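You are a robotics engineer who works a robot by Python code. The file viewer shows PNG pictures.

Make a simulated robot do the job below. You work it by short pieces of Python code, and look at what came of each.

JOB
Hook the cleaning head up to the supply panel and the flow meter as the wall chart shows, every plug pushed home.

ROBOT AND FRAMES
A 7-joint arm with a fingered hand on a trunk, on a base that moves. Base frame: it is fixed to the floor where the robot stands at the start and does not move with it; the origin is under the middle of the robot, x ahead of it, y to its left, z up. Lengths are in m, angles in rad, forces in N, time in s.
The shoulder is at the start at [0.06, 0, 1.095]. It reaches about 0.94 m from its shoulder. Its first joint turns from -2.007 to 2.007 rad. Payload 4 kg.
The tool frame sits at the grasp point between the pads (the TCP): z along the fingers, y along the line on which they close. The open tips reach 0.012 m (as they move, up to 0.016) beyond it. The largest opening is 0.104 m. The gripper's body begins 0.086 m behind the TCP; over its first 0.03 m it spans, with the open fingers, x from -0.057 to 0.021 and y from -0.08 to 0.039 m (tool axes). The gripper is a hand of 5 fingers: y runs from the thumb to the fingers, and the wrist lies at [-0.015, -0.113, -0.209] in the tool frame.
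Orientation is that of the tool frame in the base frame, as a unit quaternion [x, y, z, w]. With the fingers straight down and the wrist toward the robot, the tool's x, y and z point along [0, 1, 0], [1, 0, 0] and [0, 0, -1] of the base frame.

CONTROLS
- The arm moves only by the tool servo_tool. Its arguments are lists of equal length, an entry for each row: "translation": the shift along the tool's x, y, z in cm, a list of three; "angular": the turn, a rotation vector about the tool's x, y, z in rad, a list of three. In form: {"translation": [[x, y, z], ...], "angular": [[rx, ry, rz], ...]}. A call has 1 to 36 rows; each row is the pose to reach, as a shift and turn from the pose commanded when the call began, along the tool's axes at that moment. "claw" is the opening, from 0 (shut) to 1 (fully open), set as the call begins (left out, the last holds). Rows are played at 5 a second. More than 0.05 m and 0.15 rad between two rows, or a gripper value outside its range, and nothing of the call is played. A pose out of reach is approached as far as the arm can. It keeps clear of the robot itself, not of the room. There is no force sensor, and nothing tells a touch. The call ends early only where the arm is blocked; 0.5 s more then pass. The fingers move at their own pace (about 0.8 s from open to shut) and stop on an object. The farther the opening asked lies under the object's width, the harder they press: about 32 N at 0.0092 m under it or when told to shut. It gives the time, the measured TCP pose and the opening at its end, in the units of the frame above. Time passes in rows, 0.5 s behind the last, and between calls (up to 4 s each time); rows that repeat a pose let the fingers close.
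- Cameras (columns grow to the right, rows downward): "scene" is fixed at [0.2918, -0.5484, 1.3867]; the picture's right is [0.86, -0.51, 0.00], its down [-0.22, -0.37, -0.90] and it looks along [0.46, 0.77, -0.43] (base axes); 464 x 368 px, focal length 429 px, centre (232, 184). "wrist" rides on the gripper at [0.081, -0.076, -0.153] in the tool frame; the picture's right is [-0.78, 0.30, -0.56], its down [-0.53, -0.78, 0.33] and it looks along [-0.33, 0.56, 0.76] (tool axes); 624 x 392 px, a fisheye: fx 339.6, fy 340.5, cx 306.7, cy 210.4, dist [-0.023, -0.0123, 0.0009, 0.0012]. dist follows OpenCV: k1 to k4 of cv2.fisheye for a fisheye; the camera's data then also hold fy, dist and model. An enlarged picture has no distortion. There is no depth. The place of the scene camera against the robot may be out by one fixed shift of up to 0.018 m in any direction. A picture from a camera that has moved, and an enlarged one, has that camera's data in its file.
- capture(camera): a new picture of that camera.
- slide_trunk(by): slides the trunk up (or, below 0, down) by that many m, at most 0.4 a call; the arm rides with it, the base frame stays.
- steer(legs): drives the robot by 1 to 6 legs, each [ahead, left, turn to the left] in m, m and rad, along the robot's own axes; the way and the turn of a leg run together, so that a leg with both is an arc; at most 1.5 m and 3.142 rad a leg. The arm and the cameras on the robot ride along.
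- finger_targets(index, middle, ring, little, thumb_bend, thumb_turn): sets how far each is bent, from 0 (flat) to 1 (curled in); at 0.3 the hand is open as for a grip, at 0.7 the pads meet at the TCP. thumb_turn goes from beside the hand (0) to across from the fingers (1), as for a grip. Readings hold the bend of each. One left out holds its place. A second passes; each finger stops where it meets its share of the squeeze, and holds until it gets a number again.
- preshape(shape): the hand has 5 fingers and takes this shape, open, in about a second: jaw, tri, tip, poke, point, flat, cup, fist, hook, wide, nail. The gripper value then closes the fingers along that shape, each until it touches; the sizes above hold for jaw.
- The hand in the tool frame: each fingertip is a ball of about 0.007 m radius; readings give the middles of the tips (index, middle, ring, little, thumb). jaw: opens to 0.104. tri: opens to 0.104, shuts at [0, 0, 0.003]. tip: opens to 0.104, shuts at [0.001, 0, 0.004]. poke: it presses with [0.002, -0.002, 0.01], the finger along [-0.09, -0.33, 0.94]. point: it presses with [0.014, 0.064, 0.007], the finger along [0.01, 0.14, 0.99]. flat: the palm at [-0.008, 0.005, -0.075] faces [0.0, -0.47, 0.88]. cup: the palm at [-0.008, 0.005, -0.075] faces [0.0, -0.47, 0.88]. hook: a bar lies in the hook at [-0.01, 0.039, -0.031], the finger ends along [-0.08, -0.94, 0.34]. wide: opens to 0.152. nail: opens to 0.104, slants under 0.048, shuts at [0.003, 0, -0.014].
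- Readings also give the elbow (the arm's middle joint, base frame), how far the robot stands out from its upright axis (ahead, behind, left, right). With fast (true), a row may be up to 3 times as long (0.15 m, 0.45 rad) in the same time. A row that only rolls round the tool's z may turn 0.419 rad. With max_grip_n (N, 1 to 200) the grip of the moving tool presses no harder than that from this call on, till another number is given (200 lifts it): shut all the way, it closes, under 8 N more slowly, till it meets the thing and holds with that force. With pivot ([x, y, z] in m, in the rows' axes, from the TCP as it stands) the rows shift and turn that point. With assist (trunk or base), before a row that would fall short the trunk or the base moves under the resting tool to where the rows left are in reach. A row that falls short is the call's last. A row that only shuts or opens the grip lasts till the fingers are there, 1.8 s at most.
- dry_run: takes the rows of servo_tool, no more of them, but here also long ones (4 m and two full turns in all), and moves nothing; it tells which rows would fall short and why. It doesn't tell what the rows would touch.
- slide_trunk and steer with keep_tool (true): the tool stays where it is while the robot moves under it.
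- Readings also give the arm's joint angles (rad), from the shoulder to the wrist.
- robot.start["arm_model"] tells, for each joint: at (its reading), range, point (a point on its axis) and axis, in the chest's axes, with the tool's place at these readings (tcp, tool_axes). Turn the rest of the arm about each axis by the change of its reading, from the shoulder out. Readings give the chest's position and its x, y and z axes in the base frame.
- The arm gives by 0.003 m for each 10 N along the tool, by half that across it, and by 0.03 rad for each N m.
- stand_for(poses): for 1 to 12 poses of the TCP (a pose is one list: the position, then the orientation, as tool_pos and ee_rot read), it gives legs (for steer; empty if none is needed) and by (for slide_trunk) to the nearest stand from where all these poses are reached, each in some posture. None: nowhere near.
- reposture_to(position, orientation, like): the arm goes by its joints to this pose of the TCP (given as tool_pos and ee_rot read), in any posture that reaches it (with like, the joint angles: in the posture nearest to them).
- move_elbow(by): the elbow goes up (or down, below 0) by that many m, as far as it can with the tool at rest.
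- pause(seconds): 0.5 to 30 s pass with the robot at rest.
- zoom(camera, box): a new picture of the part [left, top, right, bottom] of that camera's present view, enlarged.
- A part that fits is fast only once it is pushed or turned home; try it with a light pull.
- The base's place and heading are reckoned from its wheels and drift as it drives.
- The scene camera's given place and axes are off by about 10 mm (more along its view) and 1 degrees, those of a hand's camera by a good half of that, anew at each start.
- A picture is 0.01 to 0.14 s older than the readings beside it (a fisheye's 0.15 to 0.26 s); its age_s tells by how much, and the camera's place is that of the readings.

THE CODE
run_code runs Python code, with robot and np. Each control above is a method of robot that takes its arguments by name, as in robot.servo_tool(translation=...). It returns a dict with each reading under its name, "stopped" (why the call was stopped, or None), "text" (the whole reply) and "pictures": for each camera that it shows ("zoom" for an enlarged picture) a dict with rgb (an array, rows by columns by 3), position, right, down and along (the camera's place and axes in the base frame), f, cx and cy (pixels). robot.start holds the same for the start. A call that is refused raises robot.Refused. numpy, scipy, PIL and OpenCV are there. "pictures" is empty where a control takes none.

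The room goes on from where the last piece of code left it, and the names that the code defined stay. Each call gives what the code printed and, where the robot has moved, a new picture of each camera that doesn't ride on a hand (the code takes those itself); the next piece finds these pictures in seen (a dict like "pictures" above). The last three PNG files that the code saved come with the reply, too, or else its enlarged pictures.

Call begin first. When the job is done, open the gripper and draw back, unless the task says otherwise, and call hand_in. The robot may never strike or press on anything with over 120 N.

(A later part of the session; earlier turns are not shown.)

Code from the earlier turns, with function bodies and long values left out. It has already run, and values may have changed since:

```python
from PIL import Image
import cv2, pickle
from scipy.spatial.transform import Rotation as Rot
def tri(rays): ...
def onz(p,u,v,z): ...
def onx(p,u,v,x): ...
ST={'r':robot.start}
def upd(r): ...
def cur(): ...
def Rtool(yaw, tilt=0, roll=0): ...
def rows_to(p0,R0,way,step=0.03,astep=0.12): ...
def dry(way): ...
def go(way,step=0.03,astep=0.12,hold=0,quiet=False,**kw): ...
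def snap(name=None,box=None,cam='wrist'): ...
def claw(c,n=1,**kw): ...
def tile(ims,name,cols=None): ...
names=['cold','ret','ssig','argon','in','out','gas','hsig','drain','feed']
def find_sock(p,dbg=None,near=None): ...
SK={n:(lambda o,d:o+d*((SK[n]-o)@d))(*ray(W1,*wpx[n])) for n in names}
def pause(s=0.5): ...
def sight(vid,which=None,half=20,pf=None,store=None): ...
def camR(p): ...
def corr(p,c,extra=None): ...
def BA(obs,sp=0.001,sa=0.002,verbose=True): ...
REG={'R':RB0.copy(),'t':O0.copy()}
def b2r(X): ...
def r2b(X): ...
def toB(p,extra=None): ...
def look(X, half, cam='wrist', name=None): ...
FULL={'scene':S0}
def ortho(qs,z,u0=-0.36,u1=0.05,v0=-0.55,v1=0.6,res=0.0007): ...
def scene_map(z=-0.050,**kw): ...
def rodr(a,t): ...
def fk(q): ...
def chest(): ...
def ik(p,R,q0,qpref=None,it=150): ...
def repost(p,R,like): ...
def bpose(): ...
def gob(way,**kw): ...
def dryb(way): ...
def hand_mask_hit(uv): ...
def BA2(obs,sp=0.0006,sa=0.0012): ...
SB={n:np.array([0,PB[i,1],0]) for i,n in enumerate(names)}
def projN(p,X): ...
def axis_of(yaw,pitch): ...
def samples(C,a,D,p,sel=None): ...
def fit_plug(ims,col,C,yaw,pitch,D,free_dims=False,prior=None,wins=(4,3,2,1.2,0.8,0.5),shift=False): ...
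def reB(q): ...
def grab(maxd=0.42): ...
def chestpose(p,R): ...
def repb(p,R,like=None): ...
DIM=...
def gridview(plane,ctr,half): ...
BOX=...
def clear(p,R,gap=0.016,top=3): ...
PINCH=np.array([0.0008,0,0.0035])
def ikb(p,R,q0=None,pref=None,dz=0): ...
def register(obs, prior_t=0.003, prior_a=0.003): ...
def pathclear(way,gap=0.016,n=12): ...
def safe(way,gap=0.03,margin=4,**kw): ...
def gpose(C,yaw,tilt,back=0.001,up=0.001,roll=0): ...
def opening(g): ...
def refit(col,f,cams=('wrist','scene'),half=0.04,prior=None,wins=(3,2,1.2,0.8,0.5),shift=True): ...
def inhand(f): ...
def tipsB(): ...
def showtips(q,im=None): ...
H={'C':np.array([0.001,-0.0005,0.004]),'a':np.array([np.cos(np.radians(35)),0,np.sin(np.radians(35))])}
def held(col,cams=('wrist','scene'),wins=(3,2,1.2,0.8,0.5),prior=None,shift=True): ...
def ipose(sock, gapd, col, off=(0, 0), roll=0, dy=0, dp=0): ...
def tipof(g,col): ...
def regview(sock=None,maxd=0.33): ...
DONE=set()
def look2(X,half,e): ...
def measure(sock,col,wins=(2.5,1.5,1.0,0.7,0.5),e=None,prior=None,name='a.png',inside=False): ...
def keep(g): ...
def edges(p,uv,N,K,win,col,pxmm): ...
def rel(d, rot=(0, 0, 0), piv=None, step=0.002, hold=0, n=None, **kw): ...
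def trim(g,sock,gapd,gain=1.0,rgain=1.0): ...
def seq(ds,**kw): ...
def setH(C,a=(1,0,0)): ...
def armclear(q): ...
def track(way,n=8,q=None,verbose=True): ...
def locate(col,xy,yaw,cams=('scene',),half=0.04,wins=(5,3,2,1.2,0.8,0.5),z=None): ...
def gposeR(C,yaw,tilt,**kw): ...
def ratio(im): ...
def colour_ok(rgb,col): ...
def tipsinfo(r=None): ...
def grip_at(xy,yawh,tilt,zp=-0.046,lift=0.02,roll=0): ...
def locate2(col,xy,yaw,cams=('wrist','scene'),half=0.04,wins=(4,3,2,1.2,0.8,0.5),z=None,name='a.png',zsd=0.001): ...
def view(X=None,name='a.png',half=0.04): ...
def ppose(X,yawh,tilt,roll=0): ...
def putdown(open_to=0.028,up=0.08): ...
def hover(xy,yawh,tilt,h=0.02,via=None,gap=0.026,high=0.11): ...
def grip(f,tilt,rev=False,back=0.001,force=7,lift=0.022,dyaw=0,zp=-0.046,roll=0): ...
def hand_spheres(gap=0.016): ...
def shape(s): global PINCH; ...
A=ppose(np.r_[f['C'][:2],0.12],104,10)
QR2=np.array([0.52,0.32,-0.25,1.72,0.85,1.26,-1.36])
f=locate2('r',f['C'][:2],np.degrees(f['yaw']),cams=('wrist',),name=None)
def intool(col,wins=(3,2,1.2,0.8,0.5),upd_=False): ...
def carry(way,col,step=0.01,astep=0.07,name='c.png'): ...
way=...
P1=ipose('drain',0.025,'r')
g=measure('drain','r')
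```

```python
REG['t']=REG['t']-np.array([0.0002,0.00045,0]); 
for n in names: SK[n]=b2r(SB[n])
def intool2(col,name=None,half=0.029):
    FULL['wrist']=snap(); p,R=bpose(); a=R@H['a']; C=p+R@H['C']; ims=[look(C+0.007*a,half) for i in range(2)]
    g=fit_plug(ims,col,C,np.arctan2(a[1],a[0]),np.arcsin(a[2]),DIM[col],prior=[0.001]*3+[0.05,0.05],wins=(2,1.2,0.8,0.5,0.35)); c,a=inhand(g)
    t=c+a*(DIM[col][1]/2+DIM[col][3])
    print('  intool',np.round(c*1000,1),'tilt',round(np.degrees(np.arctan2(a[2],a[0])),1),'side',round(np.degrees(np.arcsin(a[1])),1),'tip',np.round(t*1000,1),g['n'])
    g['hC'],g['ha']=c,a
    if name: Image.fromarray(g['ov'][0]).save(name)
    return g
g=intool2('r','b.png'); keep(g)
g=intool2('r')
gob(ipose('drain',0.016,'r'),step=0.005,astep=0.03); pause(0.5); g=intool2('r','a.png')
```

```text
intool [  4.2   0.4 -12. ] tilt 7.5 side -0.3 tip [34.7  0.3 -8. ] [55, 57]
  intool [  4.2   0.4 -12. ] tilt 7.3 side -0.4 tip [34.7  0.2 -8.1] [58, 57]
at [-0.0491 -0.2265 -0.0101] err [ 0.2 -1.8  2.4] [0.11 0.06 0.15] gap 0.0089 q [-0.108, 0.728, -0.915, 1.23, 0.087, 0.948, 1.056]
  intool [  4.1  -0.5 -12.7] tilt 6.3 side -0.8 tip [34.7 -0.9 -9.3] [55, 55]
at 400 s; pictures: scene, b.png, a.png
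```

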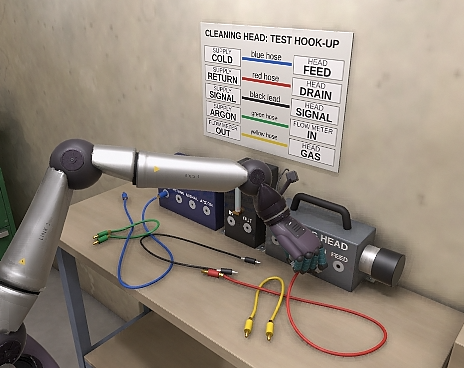

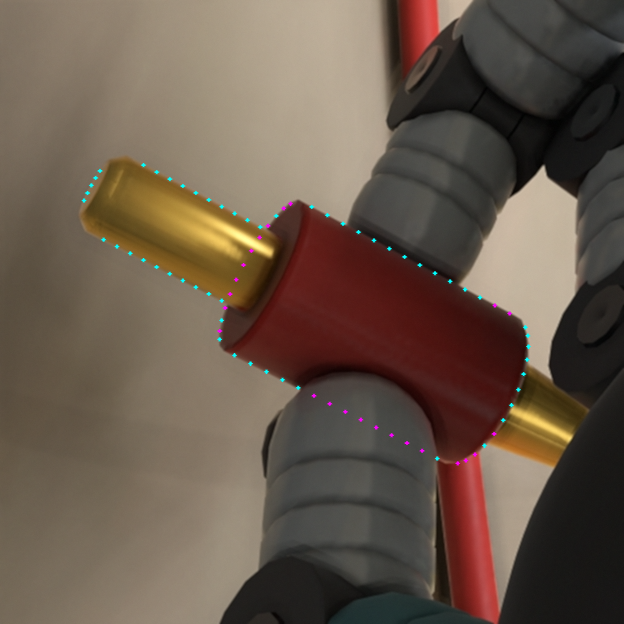

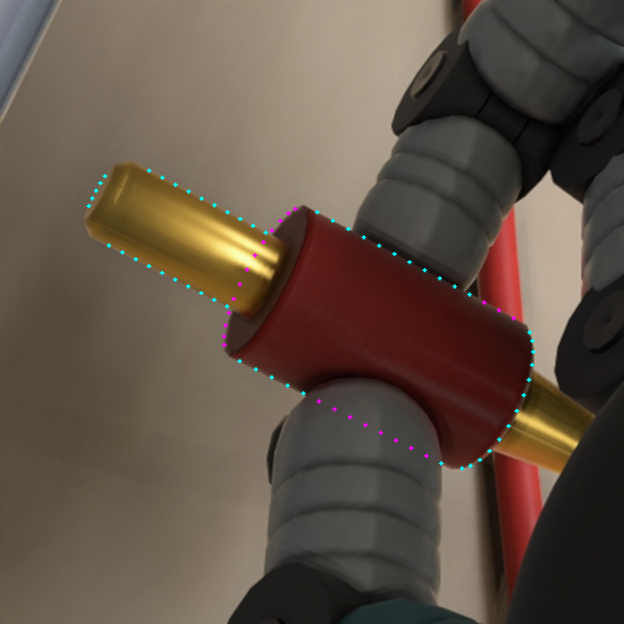

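```python
def settip(tip,tilt,side,col):
    a=np.array([np.cos(np.radians(tilt))*np.cos(np.radians(side)),np.sin(np.radians(side)),np.sin(np.radians(tilt))*np.cos(np.radians(side))])
    H['a']=a; H['C']=np.array(tip)*1e-3-a*(DIM[col][1]/2+DIM[col][3])
def tiperr(sock,col):
    p,R=bpose(); t=p+R@(H['C']+H['a']*(DIM[col][1]/2+DIM[col][3]))-SB[sock]; a=R@H['a']
    print('  tip by readings',np.round(t*1000,1),'yaw,pitch',np.round(np.degrees([np.arctan2(a[1],a[0]),np.arcsin(a[2])]),1)); return t
settip([34.5,-0.1,-8.5],7,-0.5,'r')
t=tiperr('drain','r'); rel([-0.004-t[0],-t[1]*0.8,-t[2]*0.8],step=0.004); pause(0.5)
t=tiperr('drain','r'); rel([0.0015,-t[1]*0.5,-t[2]*0.5]); pause(0.5); t=tiperr('drain','r')
rel([0.007,0,0],step=0.0012); pause(0.5); t=tiperr('drain','r')
view()
```

```text
tip by readings [-16.1  -1.5   3. ] yaw,pitch [0.4 0.6]
moved [12.7  2.  -4.2] asked [12.1  1.2 -2.4] rot [0. 0. 0.] gap 0.0089 [  3.   11.2 -13.    3.2 -14.1 -14.5]
  tip by readings [-3.2  0.5 -1.2] yaw,pitch [0.4 0.6]
moved [ 1.7 -1.1  1.2] asked [ 1.5 -0.3  0.6] rot [0. 0. 0.] gap 0.0089 [  3.   11.2 -13.    3.2 -14.1 -14.5]
  tip by readings [-1.4 -0.5 -0. ] yaw,pitch [0.4 0.6]
moved [ 6.9 -0.9 -1. ] asked [7. 0. 0.] rot [0. 0. 0.] gap 0.0089 [  3.   11.2 -13.    3.2 -14.1 -14.5]
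  tip by readings [ 5.6 -1.5 -0.8] yaw,pitch [0.4 0.6]
at 405 s; pictures: scene, a.png
```

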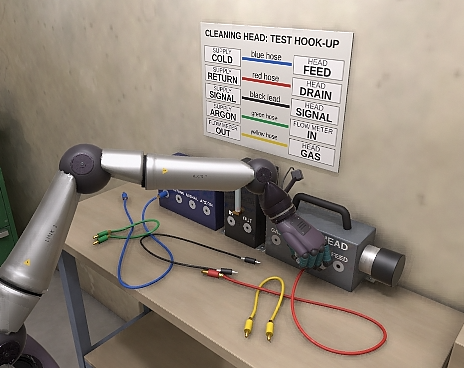

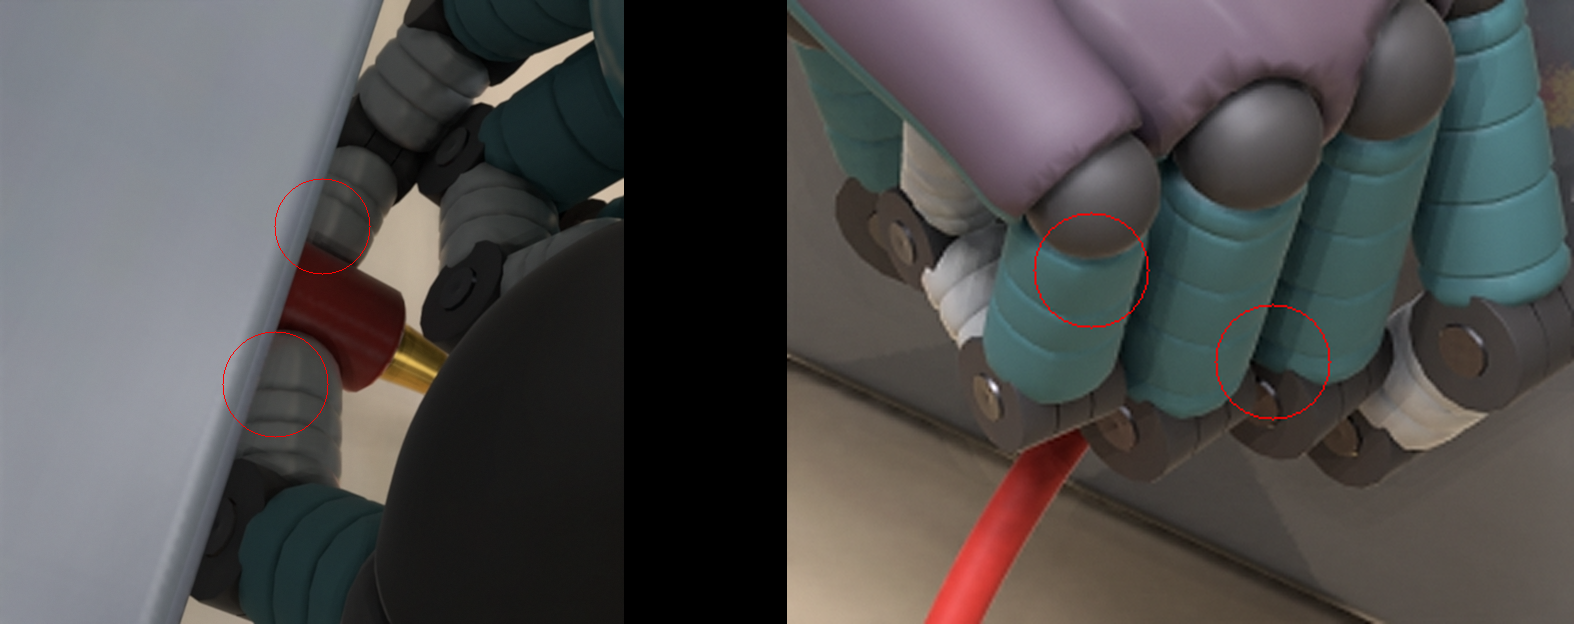

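```python
rel([0.008,0.0005,0.0003],step=0.0012); pause(0.5); t=tiperr('drain','r'); view(name='b.png')
```

```text
moved [5.1 0.8 0.8] asked [8.  0.5 0.3] rot [-0.1 -0.1 -0.2] gap 0.0089 [  3.   11.2 -13.    3.2 -14.1 -14.5]
  tip by readings [10.8 -0.8 -0. ] yaw,pitch [0.1 0.7]
at 407 s; pictures: scene, b.png
```

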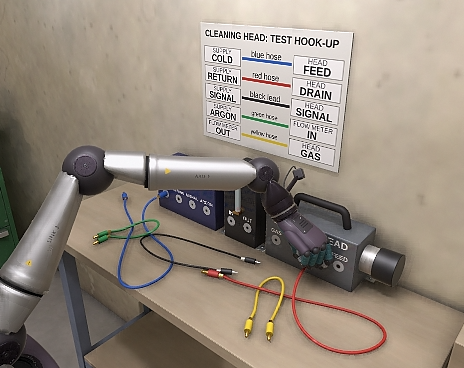

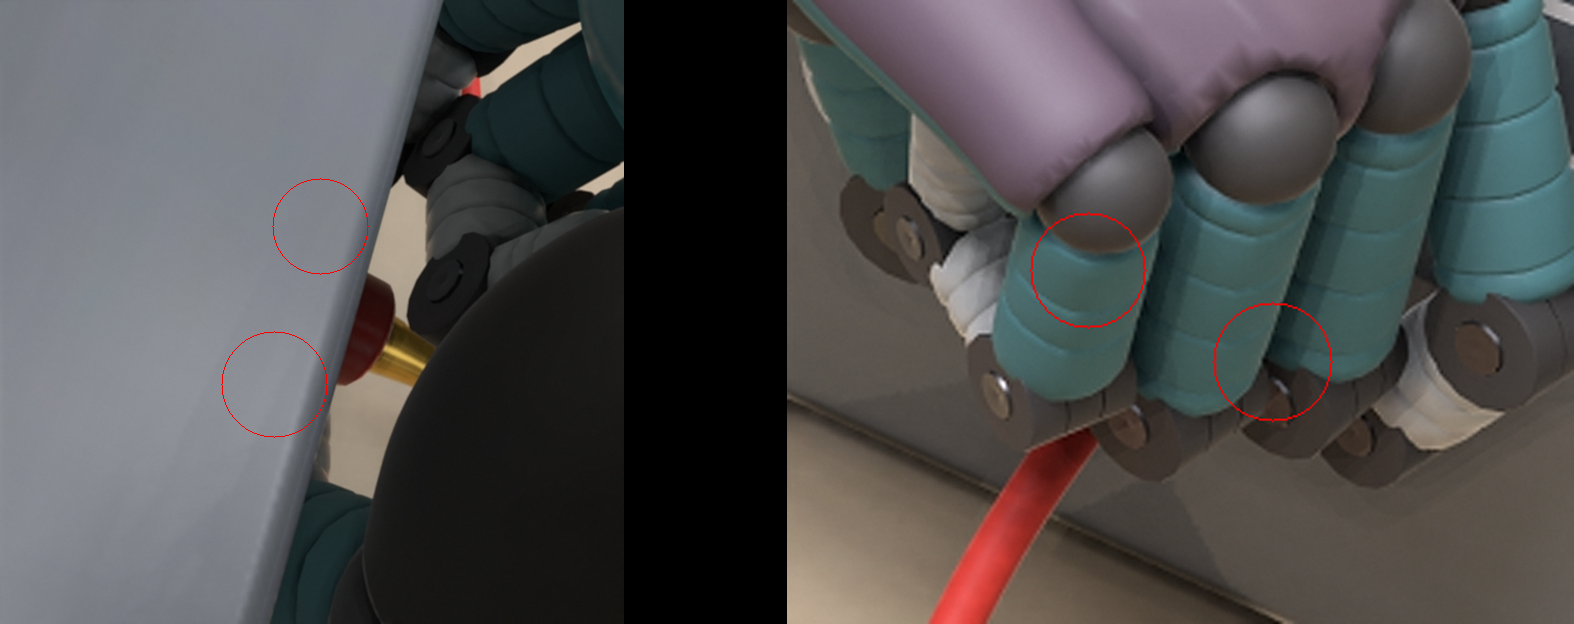

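```python
rel([-0.0025,0,0]); claw(opening(0.028),4,max_grip_n=200)
rel([-0.012,0,0.04],step=0.008)
safe((np.array([-0.10,-0.16,0.10]),Rtool(0,35)),step=0.02); shape('tip'); claw(opening(0.030),3)
def insock(sock,col,depth,cams=('wrist','scene'),name='a.png',reg=True,half=0.035):
    D=DIM[col]; C=SB[sock]+[depth-D[3]-D[1]/2,0,0]; ims=[]
    for c in cams:
        if c=='wrist':
            if reg: e=regview()
            else: e=None; FULL['wrist']=snap()
            ims.append(look2(C,half,e))
        else: ims.append(look(C,half*1.2,'scene'))
    for q in ims: q['nopin']=True
    g=fit_plug(ims,col,C,0,0,D,prior=[0.005,0.0003,0.0003,0.02,0.02],wins=(5,3,2,1.2,0.8,0.5)); g['ims']=ims; g['tip']=tipof(g,col)-SB[sock]; g['hC'],g['ha']=inhand(g)
    print(sock,'depth %.2f of %.1f'%(g['tip'][0]*1000,D[3]*1000),'off',np.round((g['C']-SB[sock])[1:]*1000,1),'yaw,pitch',np.round(np.degrees([g['yaw'],g['pitch']]),1),g['n'])
    if name: tile([o if o.shape[0]>400 else cv2.resize(o,(787,624),interpolation=cv2.INTER_CUBIC) for o in g['ov']],name)
    return g
g=insock('drain','r',0.011)
```

```text
moved [-0.5  2.1 -0.9] asked [-2.5  0.   0. ] rot [0.  0.1 0.1] gap 0.0089 [  3.   11.2 -13.    4.7 -13.4 -15.2]
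moved [-12.8   0.1  38.6] asked [-12.   0.  40.] rot [0. 0. 0.] gap 0.0288 [  1.8  21.9 -14.5   2.  -21.6 -14.2]
at [-0.0985 -0.1621  0.1019] err [ 1.5 -2.1  1.9] [ 0.09  0.35 -0.14] gap 0.0282 q [-0.695, 0.257, -1.29, 1.66, -0.143, 0.616, 1.381]
reg ['gas', 'hsig', 'feed'] [-0.61  0.27  0.88 -0.19  0.07 -0.63] 0.05
drain depth 10.91 of 17.7 off [ 0.4 -0.9] yaw,pitch [-0.9  2.1] [47, 47]
at 416 s; pictures: scene, a.png
```

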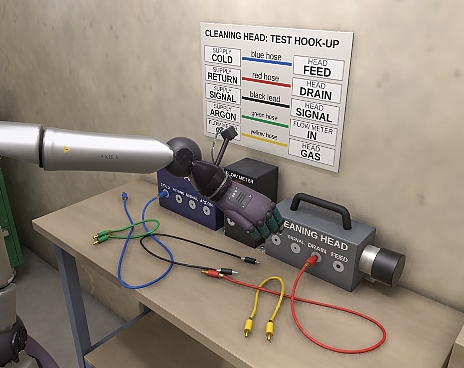

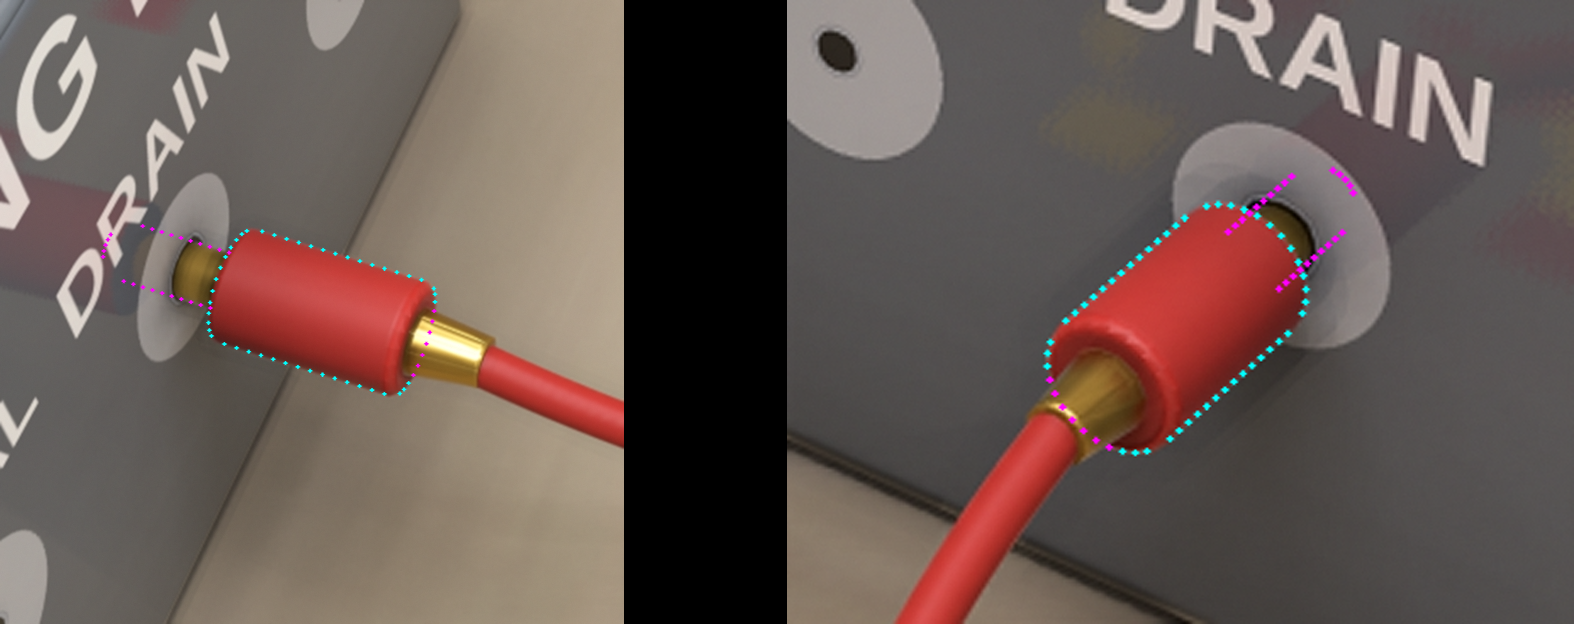

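```python
def seat_grip(sock,col,g,tilt=45,back=0.003,up=0.0012,gap=0.03,roll=0,margin=2):
    C=g['C']; p,R=ppose(C+[-back,0,up],0,tilt,roll)
    safe([(p+[-0.015,0,0.035],R),(p+[-0.002,0,0.008],R)],step=0.012,astep=0.08,gap=gap,margin=margin,quiet=True); pause(0.5)
    for i in range(2):
        pp,RR=bpose(); d=C+[-back,0,up]-(pp+RR@PINCH)
        if i==0 or np.linalg.norm(d)>0.0011: rel(d*(1 if i==0 else 0.6),step=0.004); pause(0.5)
    print('tips-plug',np.round((tipsB()-C)*1000,1).tolist(),'q',ST['r']['joint angles'])
    claw(0,5,max_grip_n=200); pause(0.5); print('closed',tipsinfo())
def seat_push(sock,col,g,maxlag=0.0105,first=0.005,stepd=0.003,turn=-5,n=6):
    l=DIM[col][3]; u0=bpose()[0][0]; cmd=0
    for i in range(n):
        d=first if i==0 else stepd; rel([d,0,0],step=0.001); cmd+=d
        if i==0 and turn: rel([0,0,0],[0,0,np.radians(turn)],g['C'])
        pause(0.5); g=insock(sock,col,g['tip'][0],cams=('wrist',)); lag=cmd-(bpose()[0][0]-u0); print('  lag %.1f'%(lag*1000))
        if g['tip'][0]>l-0.0006 or lag>maxlag: break
    return g,lag
seat_grip('drain','r',g)
g,lag=seat_push('drain','r',g)
```

```text
moved [  3.   -2.2 -10.5] asked [ 2.8 -2.1 -8.6] rot [0. 0. 0.] gap 0.0293 [  0.   21.6   4.   -0.2 -22.3   3.4]
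moved [-0.4 -0.5  1. ] asked [-0.1 -0.   1.2] rot [0. 0. 0.] gap 0.0293 [  0.   21.6   4.   -0.2 -22.3   3.4]
tips-plug [[-3.5, -22.2, -0.4], [-4.0, 21.7, -0.2]] q [-0.086, 0.506, -0.768, 1.662, 0.244, 0.159, 1.185]
closed gap 0.0085 tips [  0.9  11.1   4.4   0.  -11.6   1.5]
moved [ 1.8  0.1 -0.2] asked [5. 0. 0.] rot [ 0.1  0.1 -0.2] gap 0.0089 [  0.9  11.1   4.4  -1.3 -12.2   1.8]
moved [0.3 0.1 0.3] asked [-0.   0.4  0. ] rot [ 0.3 -0.2 -4.7] gap 0.0085 [  0.9  11.1   4.4  -1.2 -11.6   1.6]
reg ['hsig', 'feed'] [ 0.26 -1.03 -0.29  0.1   0.14 -1.57] 0.04
drain depth 11.48 of 17.7 off [-0.6  0.2] yaw,pitch [1. 0.] [34]
  lag 2.8
moved [1.8 0.4 0.4] asked [3. 0. 0.] rot [ 0.2 -0.  -0.2] gap 0.0085 [  0.9  11.1   4.4  -0.7 -12.3   1.4]
reg ['hsig', 'feed'] [-0.82 -0.14 -0.33  0.27  0.71 -0.99] 0.03
drain depth 13.03 of 17.7 off [-0.4  0.1] yaw,pitch [ 0.4 -0.1] [34]
  lag 3.9
moved [ 0.7 -0.8  1.1] asked [3. 0. 0.] rot [ 0.1  0.2 -0.2] gap 0.0085 [  0.9  11.1   4.4  -0.7 -12.3   1.4]
reg ['hsig', 'feed'] [ 0.52 -0.8   0.18 -0.45 -0.36 -0.23] 0.01
drain depth 16.91 of 17.7 off [-0.1  0. ] yaw,pitch [-0.2 -0.2] [34]
  lag 3.5
moved [ 2.  -0.1  0.7] asked [3. 0. 0.] rot [0. 0. 0.] gap 0.0086 [  0.9  11.1   4.4  -0.7 -12.3   1.4]
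reg ['hsig', 'feed'] [-0.07 -0.92  0.38 -0.77 -0.13 -0.15] 0.01
drain depth 17.95 of 17.7 off [-0.1 -0.1] yaw,pitch [-0.2 -0.1] [33]
  lag 4.7
at 432 s; pictures: scene, a.png
```

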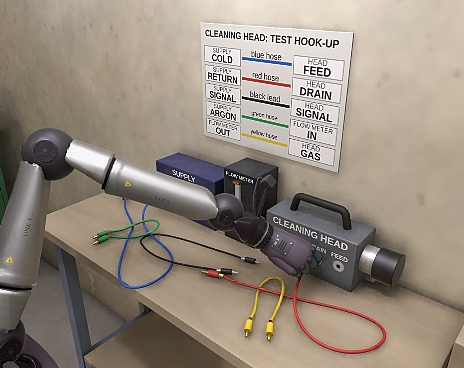

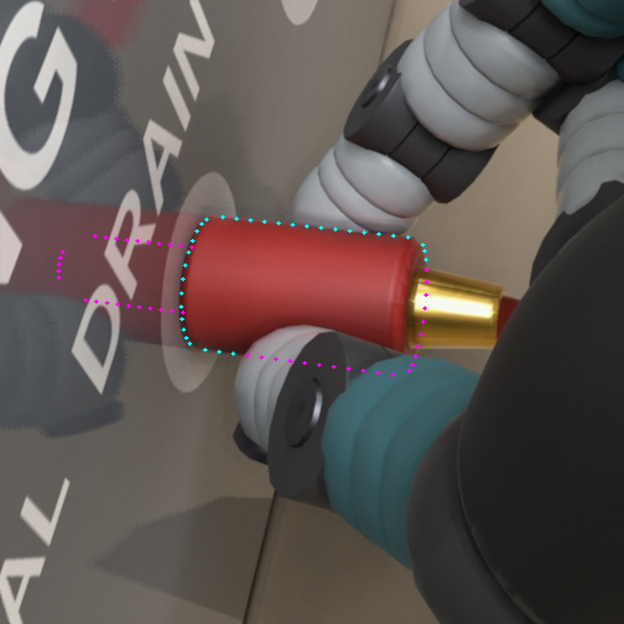

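```python
def finish(sock,col,g,lag,pull=0.002,gap=0.03):
    rel([-(lag+pull),0,0],step=0.002); pause(0.5); g=insock(sock,col,g['tip'][0],cams=('wrist',),name=None)
    claw(opening(gap),4); rel([-0.012,0,0.04],step=0.008); DONE.add(sock); return g
g=finish('drain','r',g,lag)
safe((np.array([-0.10,-0.14,0.11]),Rtool(5,30)),step=0.02); pause(0.5)
g=insock('drain','r',0.018)
PARK=(np.array([-0.10,0.33,0.18]),Rtool(40,20))
safe([(np.array([-0.12,0.0,0.17]),Rtool(15,20)),PARK],step=0.025)
def scene_map(z=-0.050,**kw):
    bs=[[70,175,190,270],[100,215,220,310],[170,215,290,310],[180,270,300,365],[280,265,400,360],[0,140,240,330],[200,170,464,368]]
    return ortho([toB(snap(None,b,'scene')) for b in bs],z,**kw)
Image.fromarray(scene_map()).save('b.png')
```

```text
moved [-1.7  0.5 -0.5] asked [-6.7  0.   0. ] rot [-0.2 -0.2  0.3] gap 0.0085 [  0.9  11.1   4.4   0.9 -12.2   2. ]
reg ['hsig', 'feed'] [ 0.07 -0.36 -0.06  0.12  0.08 -0.93] 0.03
drain depth 18.13 of 17.7 off [ 0.3 -0.2] yaw,pitch [-1. -0.] [33]
moved [-13.    0.4  42. ] asked [-12.   0.  40.] rot [0. 0. 0.] gap 0.032 [ -0.5  22.1   3.7   0.1 -24.    2.1]
at [-0.1    -0.1386  0.1071] err [ 0.   1.4 -2.9] [0.02 0.19 0.16] gap 0.032 q [-0.75, 0.244, -1.309, 1.625, -0.117, 0.705, 1.257]
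reg ['gas', 'hsig', 'feed'] [ 0.17 -0.13  0.26 -0.14 -0.3  -0.51] 0.03
drain depth 18.21 of 17.7 off [0.1 0. ] yaw,pitch [-0.3 -0. ] [47, 47]
at [-0.0996  0.3264  0.1815] err [ 0.4 -3.6  1.5] [-0.07 -0.11 -0.37] gap 0.032 q [-1.484, 0.452, -1.297, 1.197, -0.056, 1.264, 1.335]
at 445 s; pictures: scene, a.png, b.png
```

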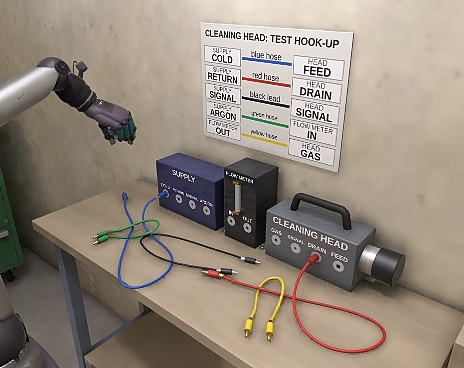

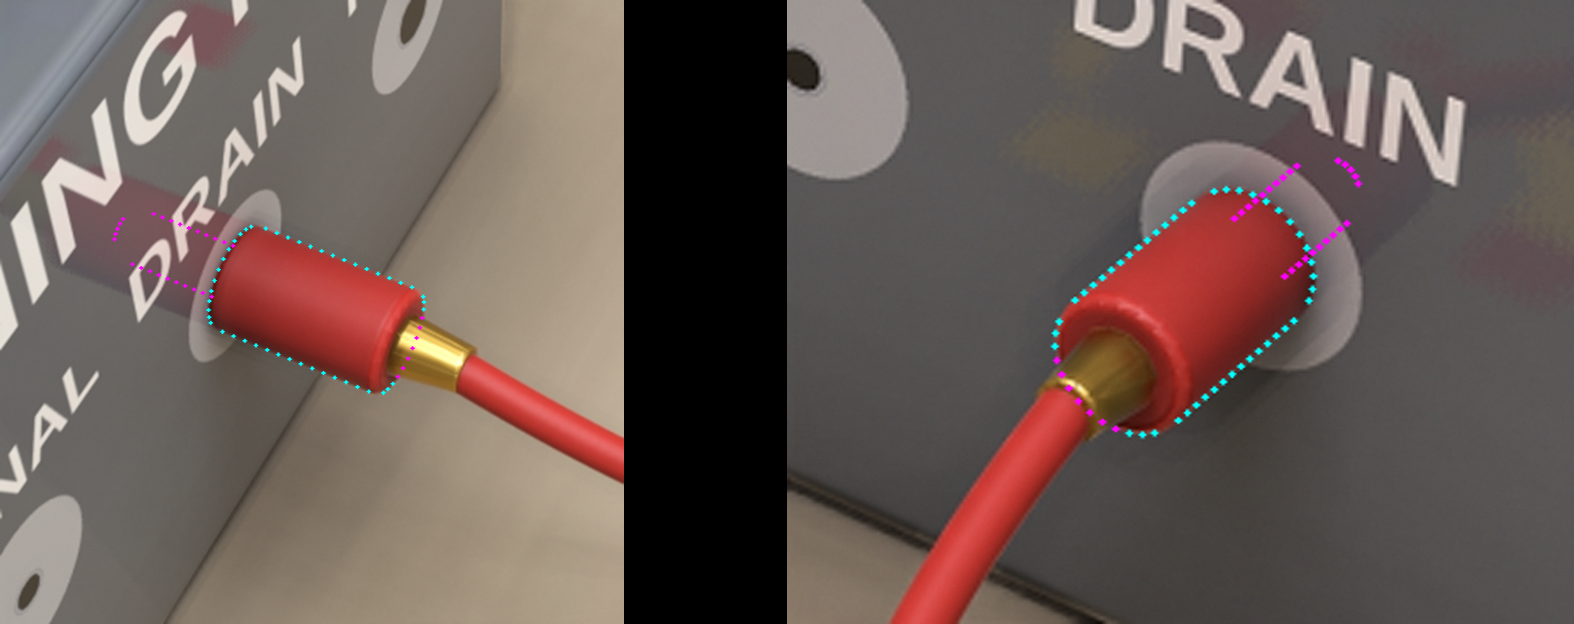

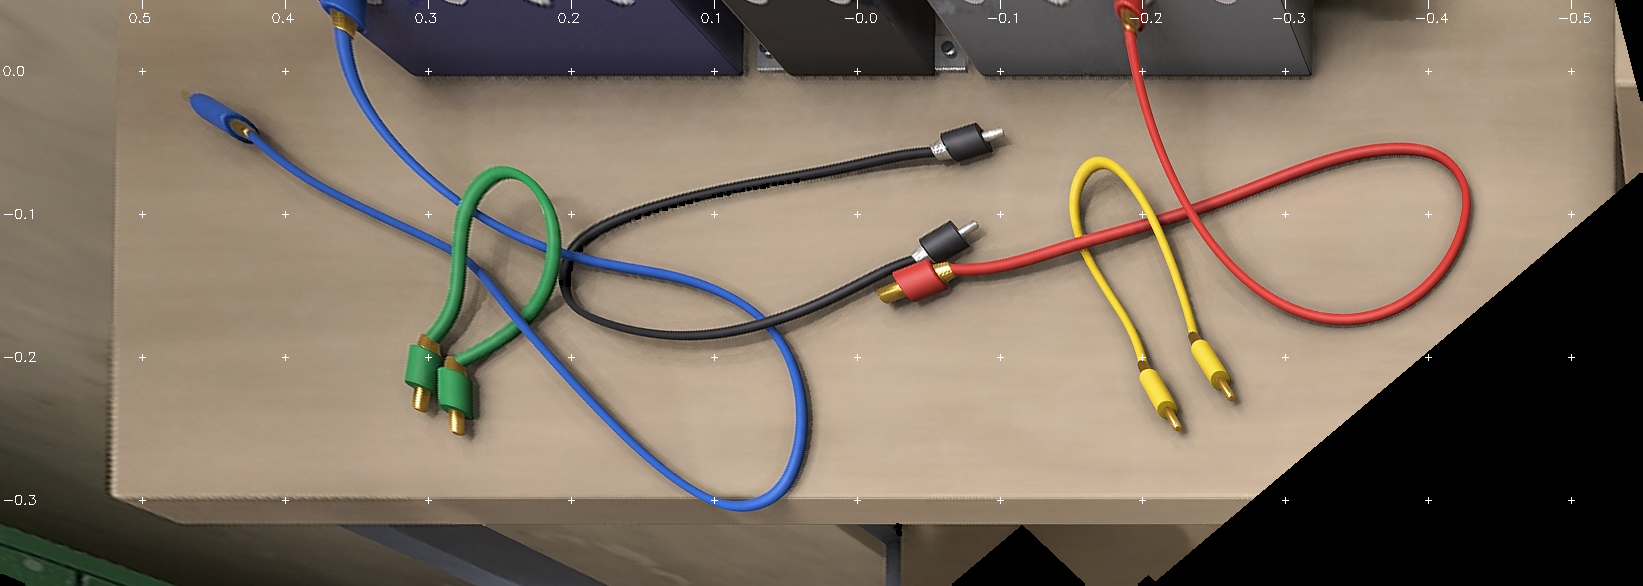

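```python
shape('nail')
rng=np.random.default_rng(0)
def armclear_dz(q,dz):
    cp,cR=chest(); _,_,pts,_=fk(q); Pn=np.array([r2b(cR@x+cp+[0,0,dz]) for x in pts]); out=[]
    for nm,a,b,rad in (('upper',Pn[1],Pn[3],0.06),('fore',Pn[3],Pn[5],0.05)):
        X=a+np.linspace(0,1,12)[:,None]*(b-a)
        for bn,(lo,hi) in BOX.items():
            d=np.maximum(np.array(lo)-X,X-np.array(hi)); out.append((round(float((np.linalg.norm(np.maximum(d,0),axis=1)-rad).min())*1000),bn,nm))
    return min(out)
def chain(way,q,dz,n=5):
    qs=[q]; worst=9; err=0
    for (p0,R0),(p,R) in zip(way[:-1],way[1:]):
        rv=Rot.from_matrix(R0.T@R).as_rotvec()
        for s in np.linspace(0,1,n+1)[1:]:
            pc,Rc=chestpose(p0+(p-p0)*s,R0@Rot.from_rotvec(rv*s).as_matrix()); q,e,m=ik(pc-[0,0,dz],Rc,q,None,it=40); worst=min(worst,m); err=max(err,e)
        qs.append(q)
    return qs,worst,err
def scan(A,dzs=(0,0.15,0.28),seeds=None):
    seeds=seeds or [[-0.8,0.8,-0.9,1.3,0.3,1.3,2.0],[0.5,0.7,-0.2,1.3,0.7,1.5,-2.4],[1.0,1.0,1.0,1.3,-0.5,1.5,-1.5],[0.2,0.7,0,1.4,0,1.5,-2]]
    for dz in dzs:
        seen_=[]
        for s in seeds:
            q,e,m=ikb(*A,np.array(s,float),None,dz)
            if e<0.002 and not any(np.abs(q-x).max()<0.2 for x in seen_): seen_.append(q); print('  dz',dz,np.round(q,2),'margin',round(m,2),armclear_dz(q,dz))
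for nm,xy,y in [('k2',[-0.122,-0.06],-50),('k mid',[-0.15,0.03],-65),('k mid',[-0.15,0.03],-45),('g1',[-0.21,0.30],172),('y2',[-0.205,-0.249],208),('y1',[-0.227,-0.213],208)]:
    A=ppose(np.r_[xy,-0.047],y,10); print(nm,y,[c for c in clear(*A,0.026,12) if c[1]!='table'][:2]); scan(A)
```

```text
k2 -50 [(4.9, 'fm', 'cam'), (17.8, 'tube', 'cam')]
  dz 0 [-0.62  0.97 -1.3   1.39  0.26  1.48  1.92] margin 0.53 (19, 'fm', 'fore')
  dz 0.15 [-0.62  1.28 -1.27  1.5   0.55  1.28  1.91] margin 0.73 (19, 'fm', 'fore')
  dz 0.28 [-0.6   1.57 -1.21  1.44  0.8   1.18  1.94] margin 0.83 (19, 'fm', 'fore')
k mid -65 [(15.0, 'tube', 'cam'), (32.9, 'supply', 'wrist')]
  dz 0 [-0.77  0.99 -1.34  1.4   0.33  1.72  2.21] margin 0.29 (33, 'supply', 'fore')
  dz 0.15 [-0.77  1.28 -1.28  1.51  0.61  1.52  2.21] margin 0.49 (33, 'supply', 'fore')
  dz 0.15 [ 0.56  1.07  0.99  1.51 -0.98  1.77 -2.87] margin 0.13 (33, 'supply', 'fore')
  dz 0.28 [-0.74  1.55 -1.2   1.45  0.85  1.41  2.25] margin 0.6 (33, 'supply', 'fore')
  dz 0.28 [ 0.49  1.32  0.87  1.45 -1.12  1.6  -2.81] margin 0.19 (33, 'supply', 'fore')
k mid -45 [(31.5, 'tube', 'cam'), (34.2, 'fm', 'cam')]
  dz 0 [-0.91  0.94 -1.39  1.54  0.26  1.48  1.96] margin 0.52 (66, 'supply', 'fore')
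  dz 0.15 [-0.89  1.26 -1.3   1.65  0.58  1.28  1.94] margin 0.73 (66, 'supply', 'fore')
  dz 0.28 [-0.86  1.55 -1.2   1.59  0.84  1.18  1.96] margin 0.83 (66, 'supply', 'fore')
  dz 0.28 [ 0.48  1.27  0.84  1.59 -1.29  1.53 -2.98] margin 0.02 (66, 'supply', 'fore')
g1 172 [(130.9, 'supply', 'wrist'), (137.0, 'supply', 'little')]
  dz 0 [ 0.13  0.34  0.41  1.77  0.62  1.04 -1.45] margin 0.65 (131, 'supply', 'fore')
  dz 0 [ 0.67  0.58  1.17  1.77  0.13  0.91 -1.07] margin 0.88 (131, 'supply', 'fore')
  dz 0 [ 0.32  0.37  0.64  1.77  0.52  0.99 -1.37] margin 0.69 (131, 'supply', 'fore')
  dz 0.15 [ 0.29  0.71  0.63  1.88  0.47  0.63 -1.56] margin 0.77 (131, 'supply', 'fore')
  dz 0.15 [ 0.58  0.95  1.06  1.88 -0.23  0.59 -1.  ] margin 0.77 (131, 'supply', 'fore')
  dz 0.28 [ 0.36  1.13  0.71  1.82  0.09  0.37 -1.45] margin 0.83 (131, 'supply', 'fore')
  dz 0.28 [ 0.5   1.27  0.91  1.82 -0.5   0.41 -0.97] margin 0.83 (131, 'supply', 'fore')
y2 208 [(78.0, 'head', 'wrist'), (94.4, 'nozzle', 'wrist')]
  dz 0.15 [ 1.01  1.22  0.73  0.87 -0.46  1.87 -2.45] margin 0.14 (78, 'head', 'fore')
  dz 0.28 [ 1.    1.48  0.77  0.79 -0.62  1.73 -2.47] margin 0.28 (78, 'head', 'fore')
y1 208 [(96.7, 'head', 'wrist'), (110.2, 'handle', 'wrist')]
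  dz 0.15 [ 1.09  1.14  0.79  1.11 -0.46  1.76 -2.37] margin 0.25 (97, 'head', 'fore')
  dz 0.28 [ 1.09  1.41  0.81  1.05 -0.63  1.62 -2.36] margin 0.39 (97, 'head', 'fore')
at 446 s; pictures: scene
```

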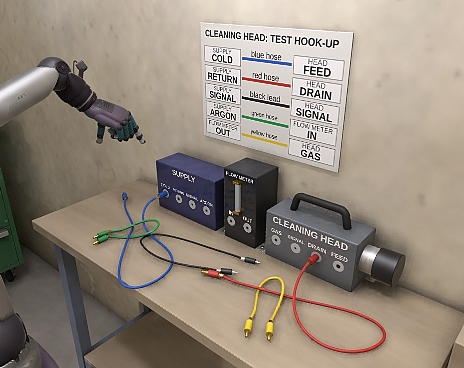

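```python
safe((np.array([-0.16,0.15,0.16]),Rtool(70,0)),step=0.025); shape('tip'); claw(opening(0.026),2)
k1=locate2('k',[-0.051,-0.079],288,cams=('scene',),name='b.png')
yh=np.degrees(k1['yaw'])-180
A=ppose(np.r_[k1['C'][:2],-0.046],yh,-15,-3); print(clear(*A,0.028,6)); track([(A[0]+[-0.03,0,0.15],A[1]),A])
safe([(A[0]+[-0.03,0,0.15],A[1]),(A[0]+[-0.003,0,0.02],A[1])],step=0.02,gap=0.028); pause(0.6)
f=locate2('k',k1['C'][:2],np.degrees(k1['yaw']),cams=('wrist',))
```

```text
at [-0.1581  0.1521  0.1623] err [1.9 2.1 2.3] [-0.31 -0.41 -0.11] gap 0.0966 q [-1.557, -0.241, -1.049, 1.55, -0.705, 1.274, 0.878]
plug [-0.0524 -0.0783 -0.0476] [287.1   0. ] [26] [0. 0.]
[(0.3, 'table', 'thumb'), (1.2, 'table', 'index'), (12.5, 'fm', 'index'), (12.8, 'head', 'ring'), (13.1, 'head', 'mid'), (14.4, 'fm', 'mid')]
[-1.76 -0.31 -1.93  1.47 -0.15  0.83 -0.63] 0.0069 (216, 'fm', 'fore')
[-1.95 -0.31 -2.2   1.7  -0.33  0.45 -0.52] 0.0904 (165, 'tube', 'fore')
at [-0.0585 -0.078  -0.0245] err [-2.9  0.3 -2.1] [0.22 0.4  0.17] gap 0.0242 q [0.117, 0.33, -0.38, 1.667, 0.764, 0.604, -1.34]
plug [-0.0514 -0.077  -0.0476] [287.9  -0. ] [42] [ 0. -0.]
at 460 s; pictures: scene, b.png, a.png
```

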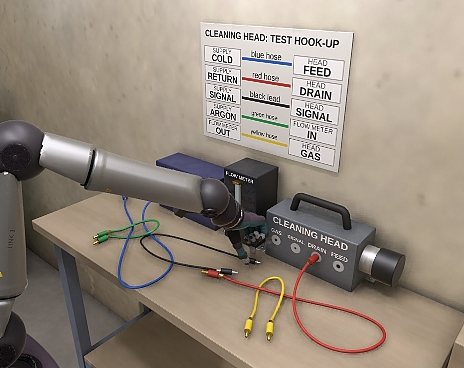

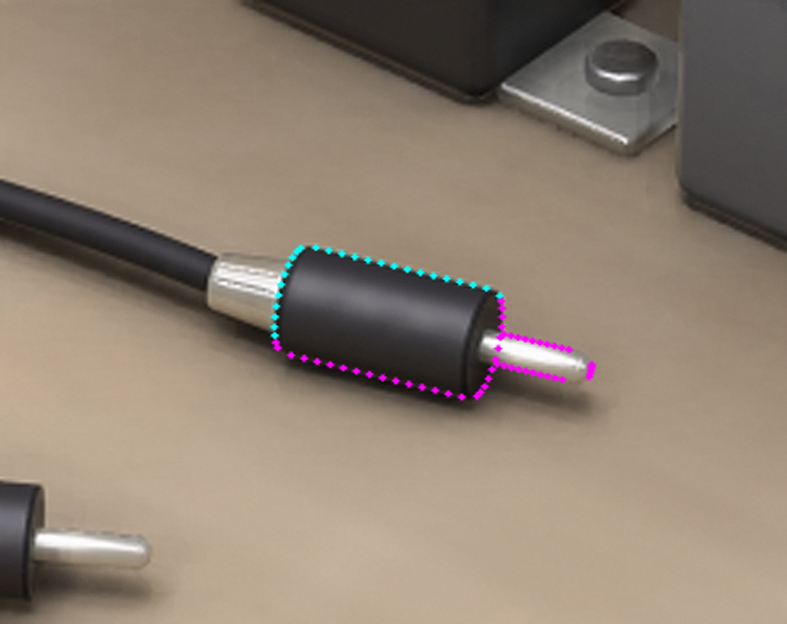

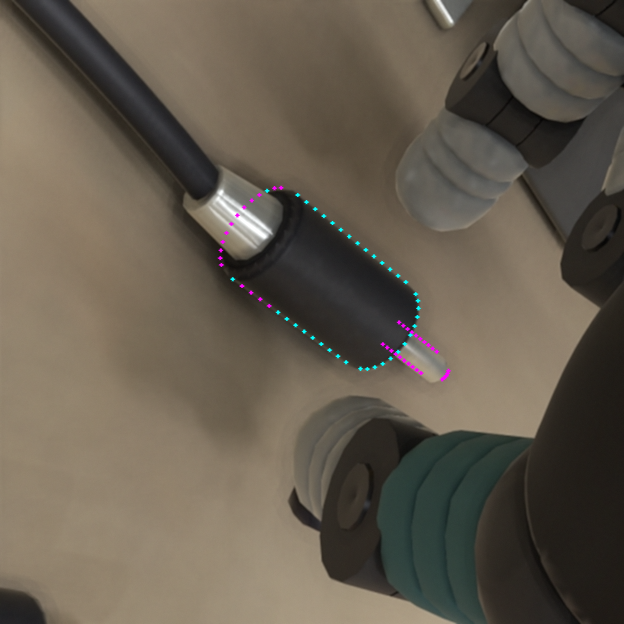

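```python
grip(f,15,rev=True,back=0.0,force=6,lift=0.018)
g=intool('k',upd_=True)
way=[ppose([-0.07,-0.04,-0.025],120,-15),ppose([-0.085,0.02,-0.025],150,-15),ppose([-0.095,0.07,-0.025],185,-15),ppose([-0.10,0.10,-0.028],205,-15)]
track(way); print(dryb(way),pathclear(way))
carry(way,'k')
```

```text
at [-0.0497 -0.0779 -0.0346] err [ 1.8 -1.  -0.2] [-0.27 -0.03 -0.18] gap 0.0242 q [0.087, 0.374, -0.396, 1.628, 0.709, 0.616, -1.29]
moved [-2.7 -0.4 -6.1] asked [-1.2  0.5 -9. ] rot [-0.  -0.2 -0.1] gap 0.024 [ -0.6  19.7   3.9  -0.4 -21.4   2.6]
closed gap 0.0038 tips [ -0.2  12.5   5.6   0.4 -10.9   3.4] [-0.0509 -0.0761 -0.0407]
moved [-1.  -2.9 13.7] asked [ 0.  0. 18.] rot [0.1 0.6 0.3] gap 0.0017 [  0.6  11.3   5.2   0.3 -11.4   4.3]
lifted gap 0.0018 tips [  0.6  11.3   5.2   0.3 -11.4   4.3]
  intool [0.4 0.5 9.4] tilt 163.6 side 3.5 [27] gap 0.0018 tips [  0.6  11.3   5.2   0.3 -11.4   4.3]
[ 0.12  0.29 -0.33  1.68  0.74  0.72 -1.48] 0.0 (135, 'tube', 'fore')
[ 0.2   0.31 -0.21  1.64  0.82  1.01 -1.92] 0.0 (123, 'tube', 'fore')
[ 0.23  0.43 -0.1   1.48  0.75  1.38 -2.28] 0.0 (76, 'fm', 'fore')
[ 0.21  0.51 -0.04  1.37  0.66  1.55 -2.45] 0.0 (40, 'fm', 'fore')
every row is in reach (10.0, 'tube', 'index')
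  intool [ 0.2 -0.7  9.5] tilt 164.5 side 2.8 [24] gap 0.0018 tips [  0.5  12.6   5.    0.3 -11.4   4.3]
LOST?
q [0.12, 0.293, -0.321, 1.677, 0.733, 0.712, -1.463]
at 468 s; pictures: scene, c.png
```

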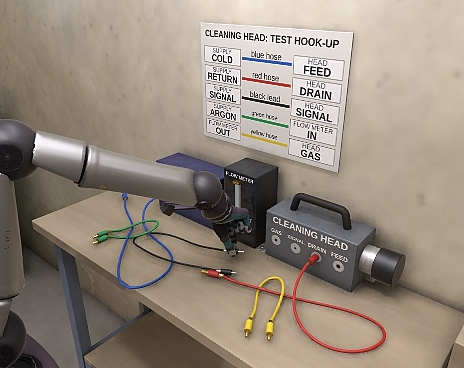

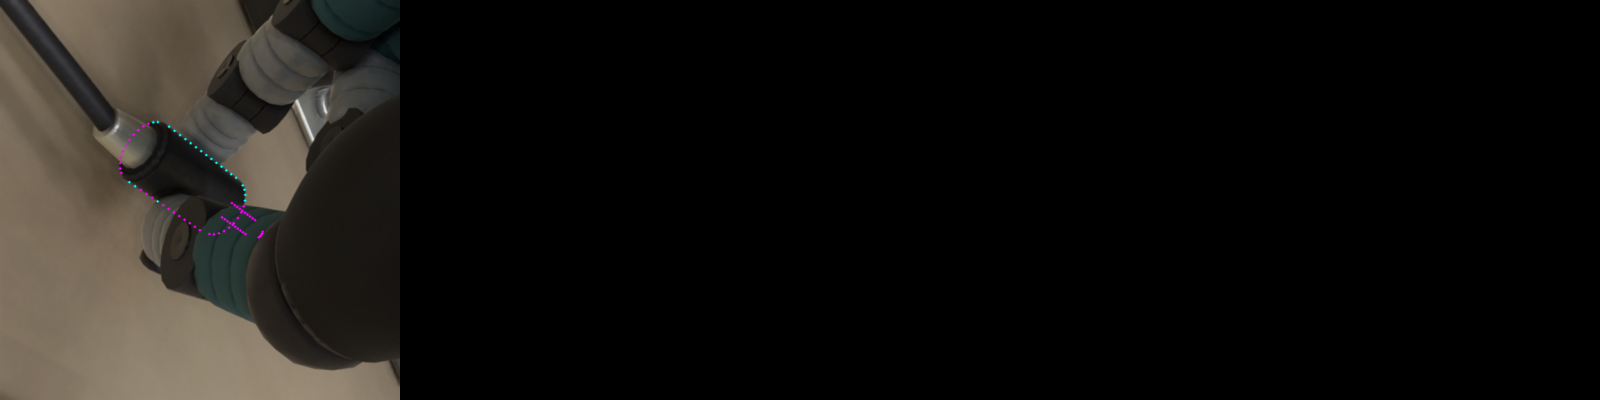

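```python
way=[ppose([-0.085,0.02,-0.03],150,-15),ppose([-0.10,0.07,-0.03],185,-15),ppose([-0.115,0.09,-0.032],205,-15)]
ovs=[]
for w in way:
    safe(w,step=0.012,astep=0.1,gap=0.016,quiet=True); g=intool('k'); ovs.append(g['ov'][0])
putdown(0.026,0.08)
safe([(np.array([-0.16,0.12,0.1]),Rtool(150,-15)),(np.array([-0.12,0.33,0.17]),Rtool(100,-10))],step=0.025)
tile(ovs,'a.png'); Image.fromarray(scene_map()).save('b.png')
```

```text
intool [ 2.2 -1.2  9.1] tilt 166.2 side 0.9 [23] gap 0.0018 tips [ -0.1  12.    4.5   1.1 -11.7   3.5]
  intool [-1.5 -4.2  5.1] tilt 166.3 side -8.0 [20] gap 0.0018 tips [ -0.1  12.    4.5   1.1 -11.7   3.5]
  intool [2.7 0.3 9. ] tilt 164.1 side 1.5 [25] gap 0.0018 tips [ -0.1  12.    4.5   1.1 -11.7   3.5]
moved [ -1.7   1.1 -10. ] asked [  0.    0.  -10.5] rot [-0.1  0.1 -0.4] gap 0.0018 [ -0.1  12.    4.5   1.1 -11.7   3.5]
moved [-1.  -1.2 78.9] asked [ 0.  0. 80.] rot [0. 0. 0.] gap 0.0266 [  0.4  20.6   4.4   0.  -21.4   2.9]
at [-0.1201  0.3308  0.1727] err [-0.1  0.8  2.7] [-0.14 -0.24  0.12] gap 0.0266 q [-0.325, 0.201, 0.353, 1.22, -0.515, 1.222, 0.464]
at 482 s; pictures: scene, a.png, b.png
```

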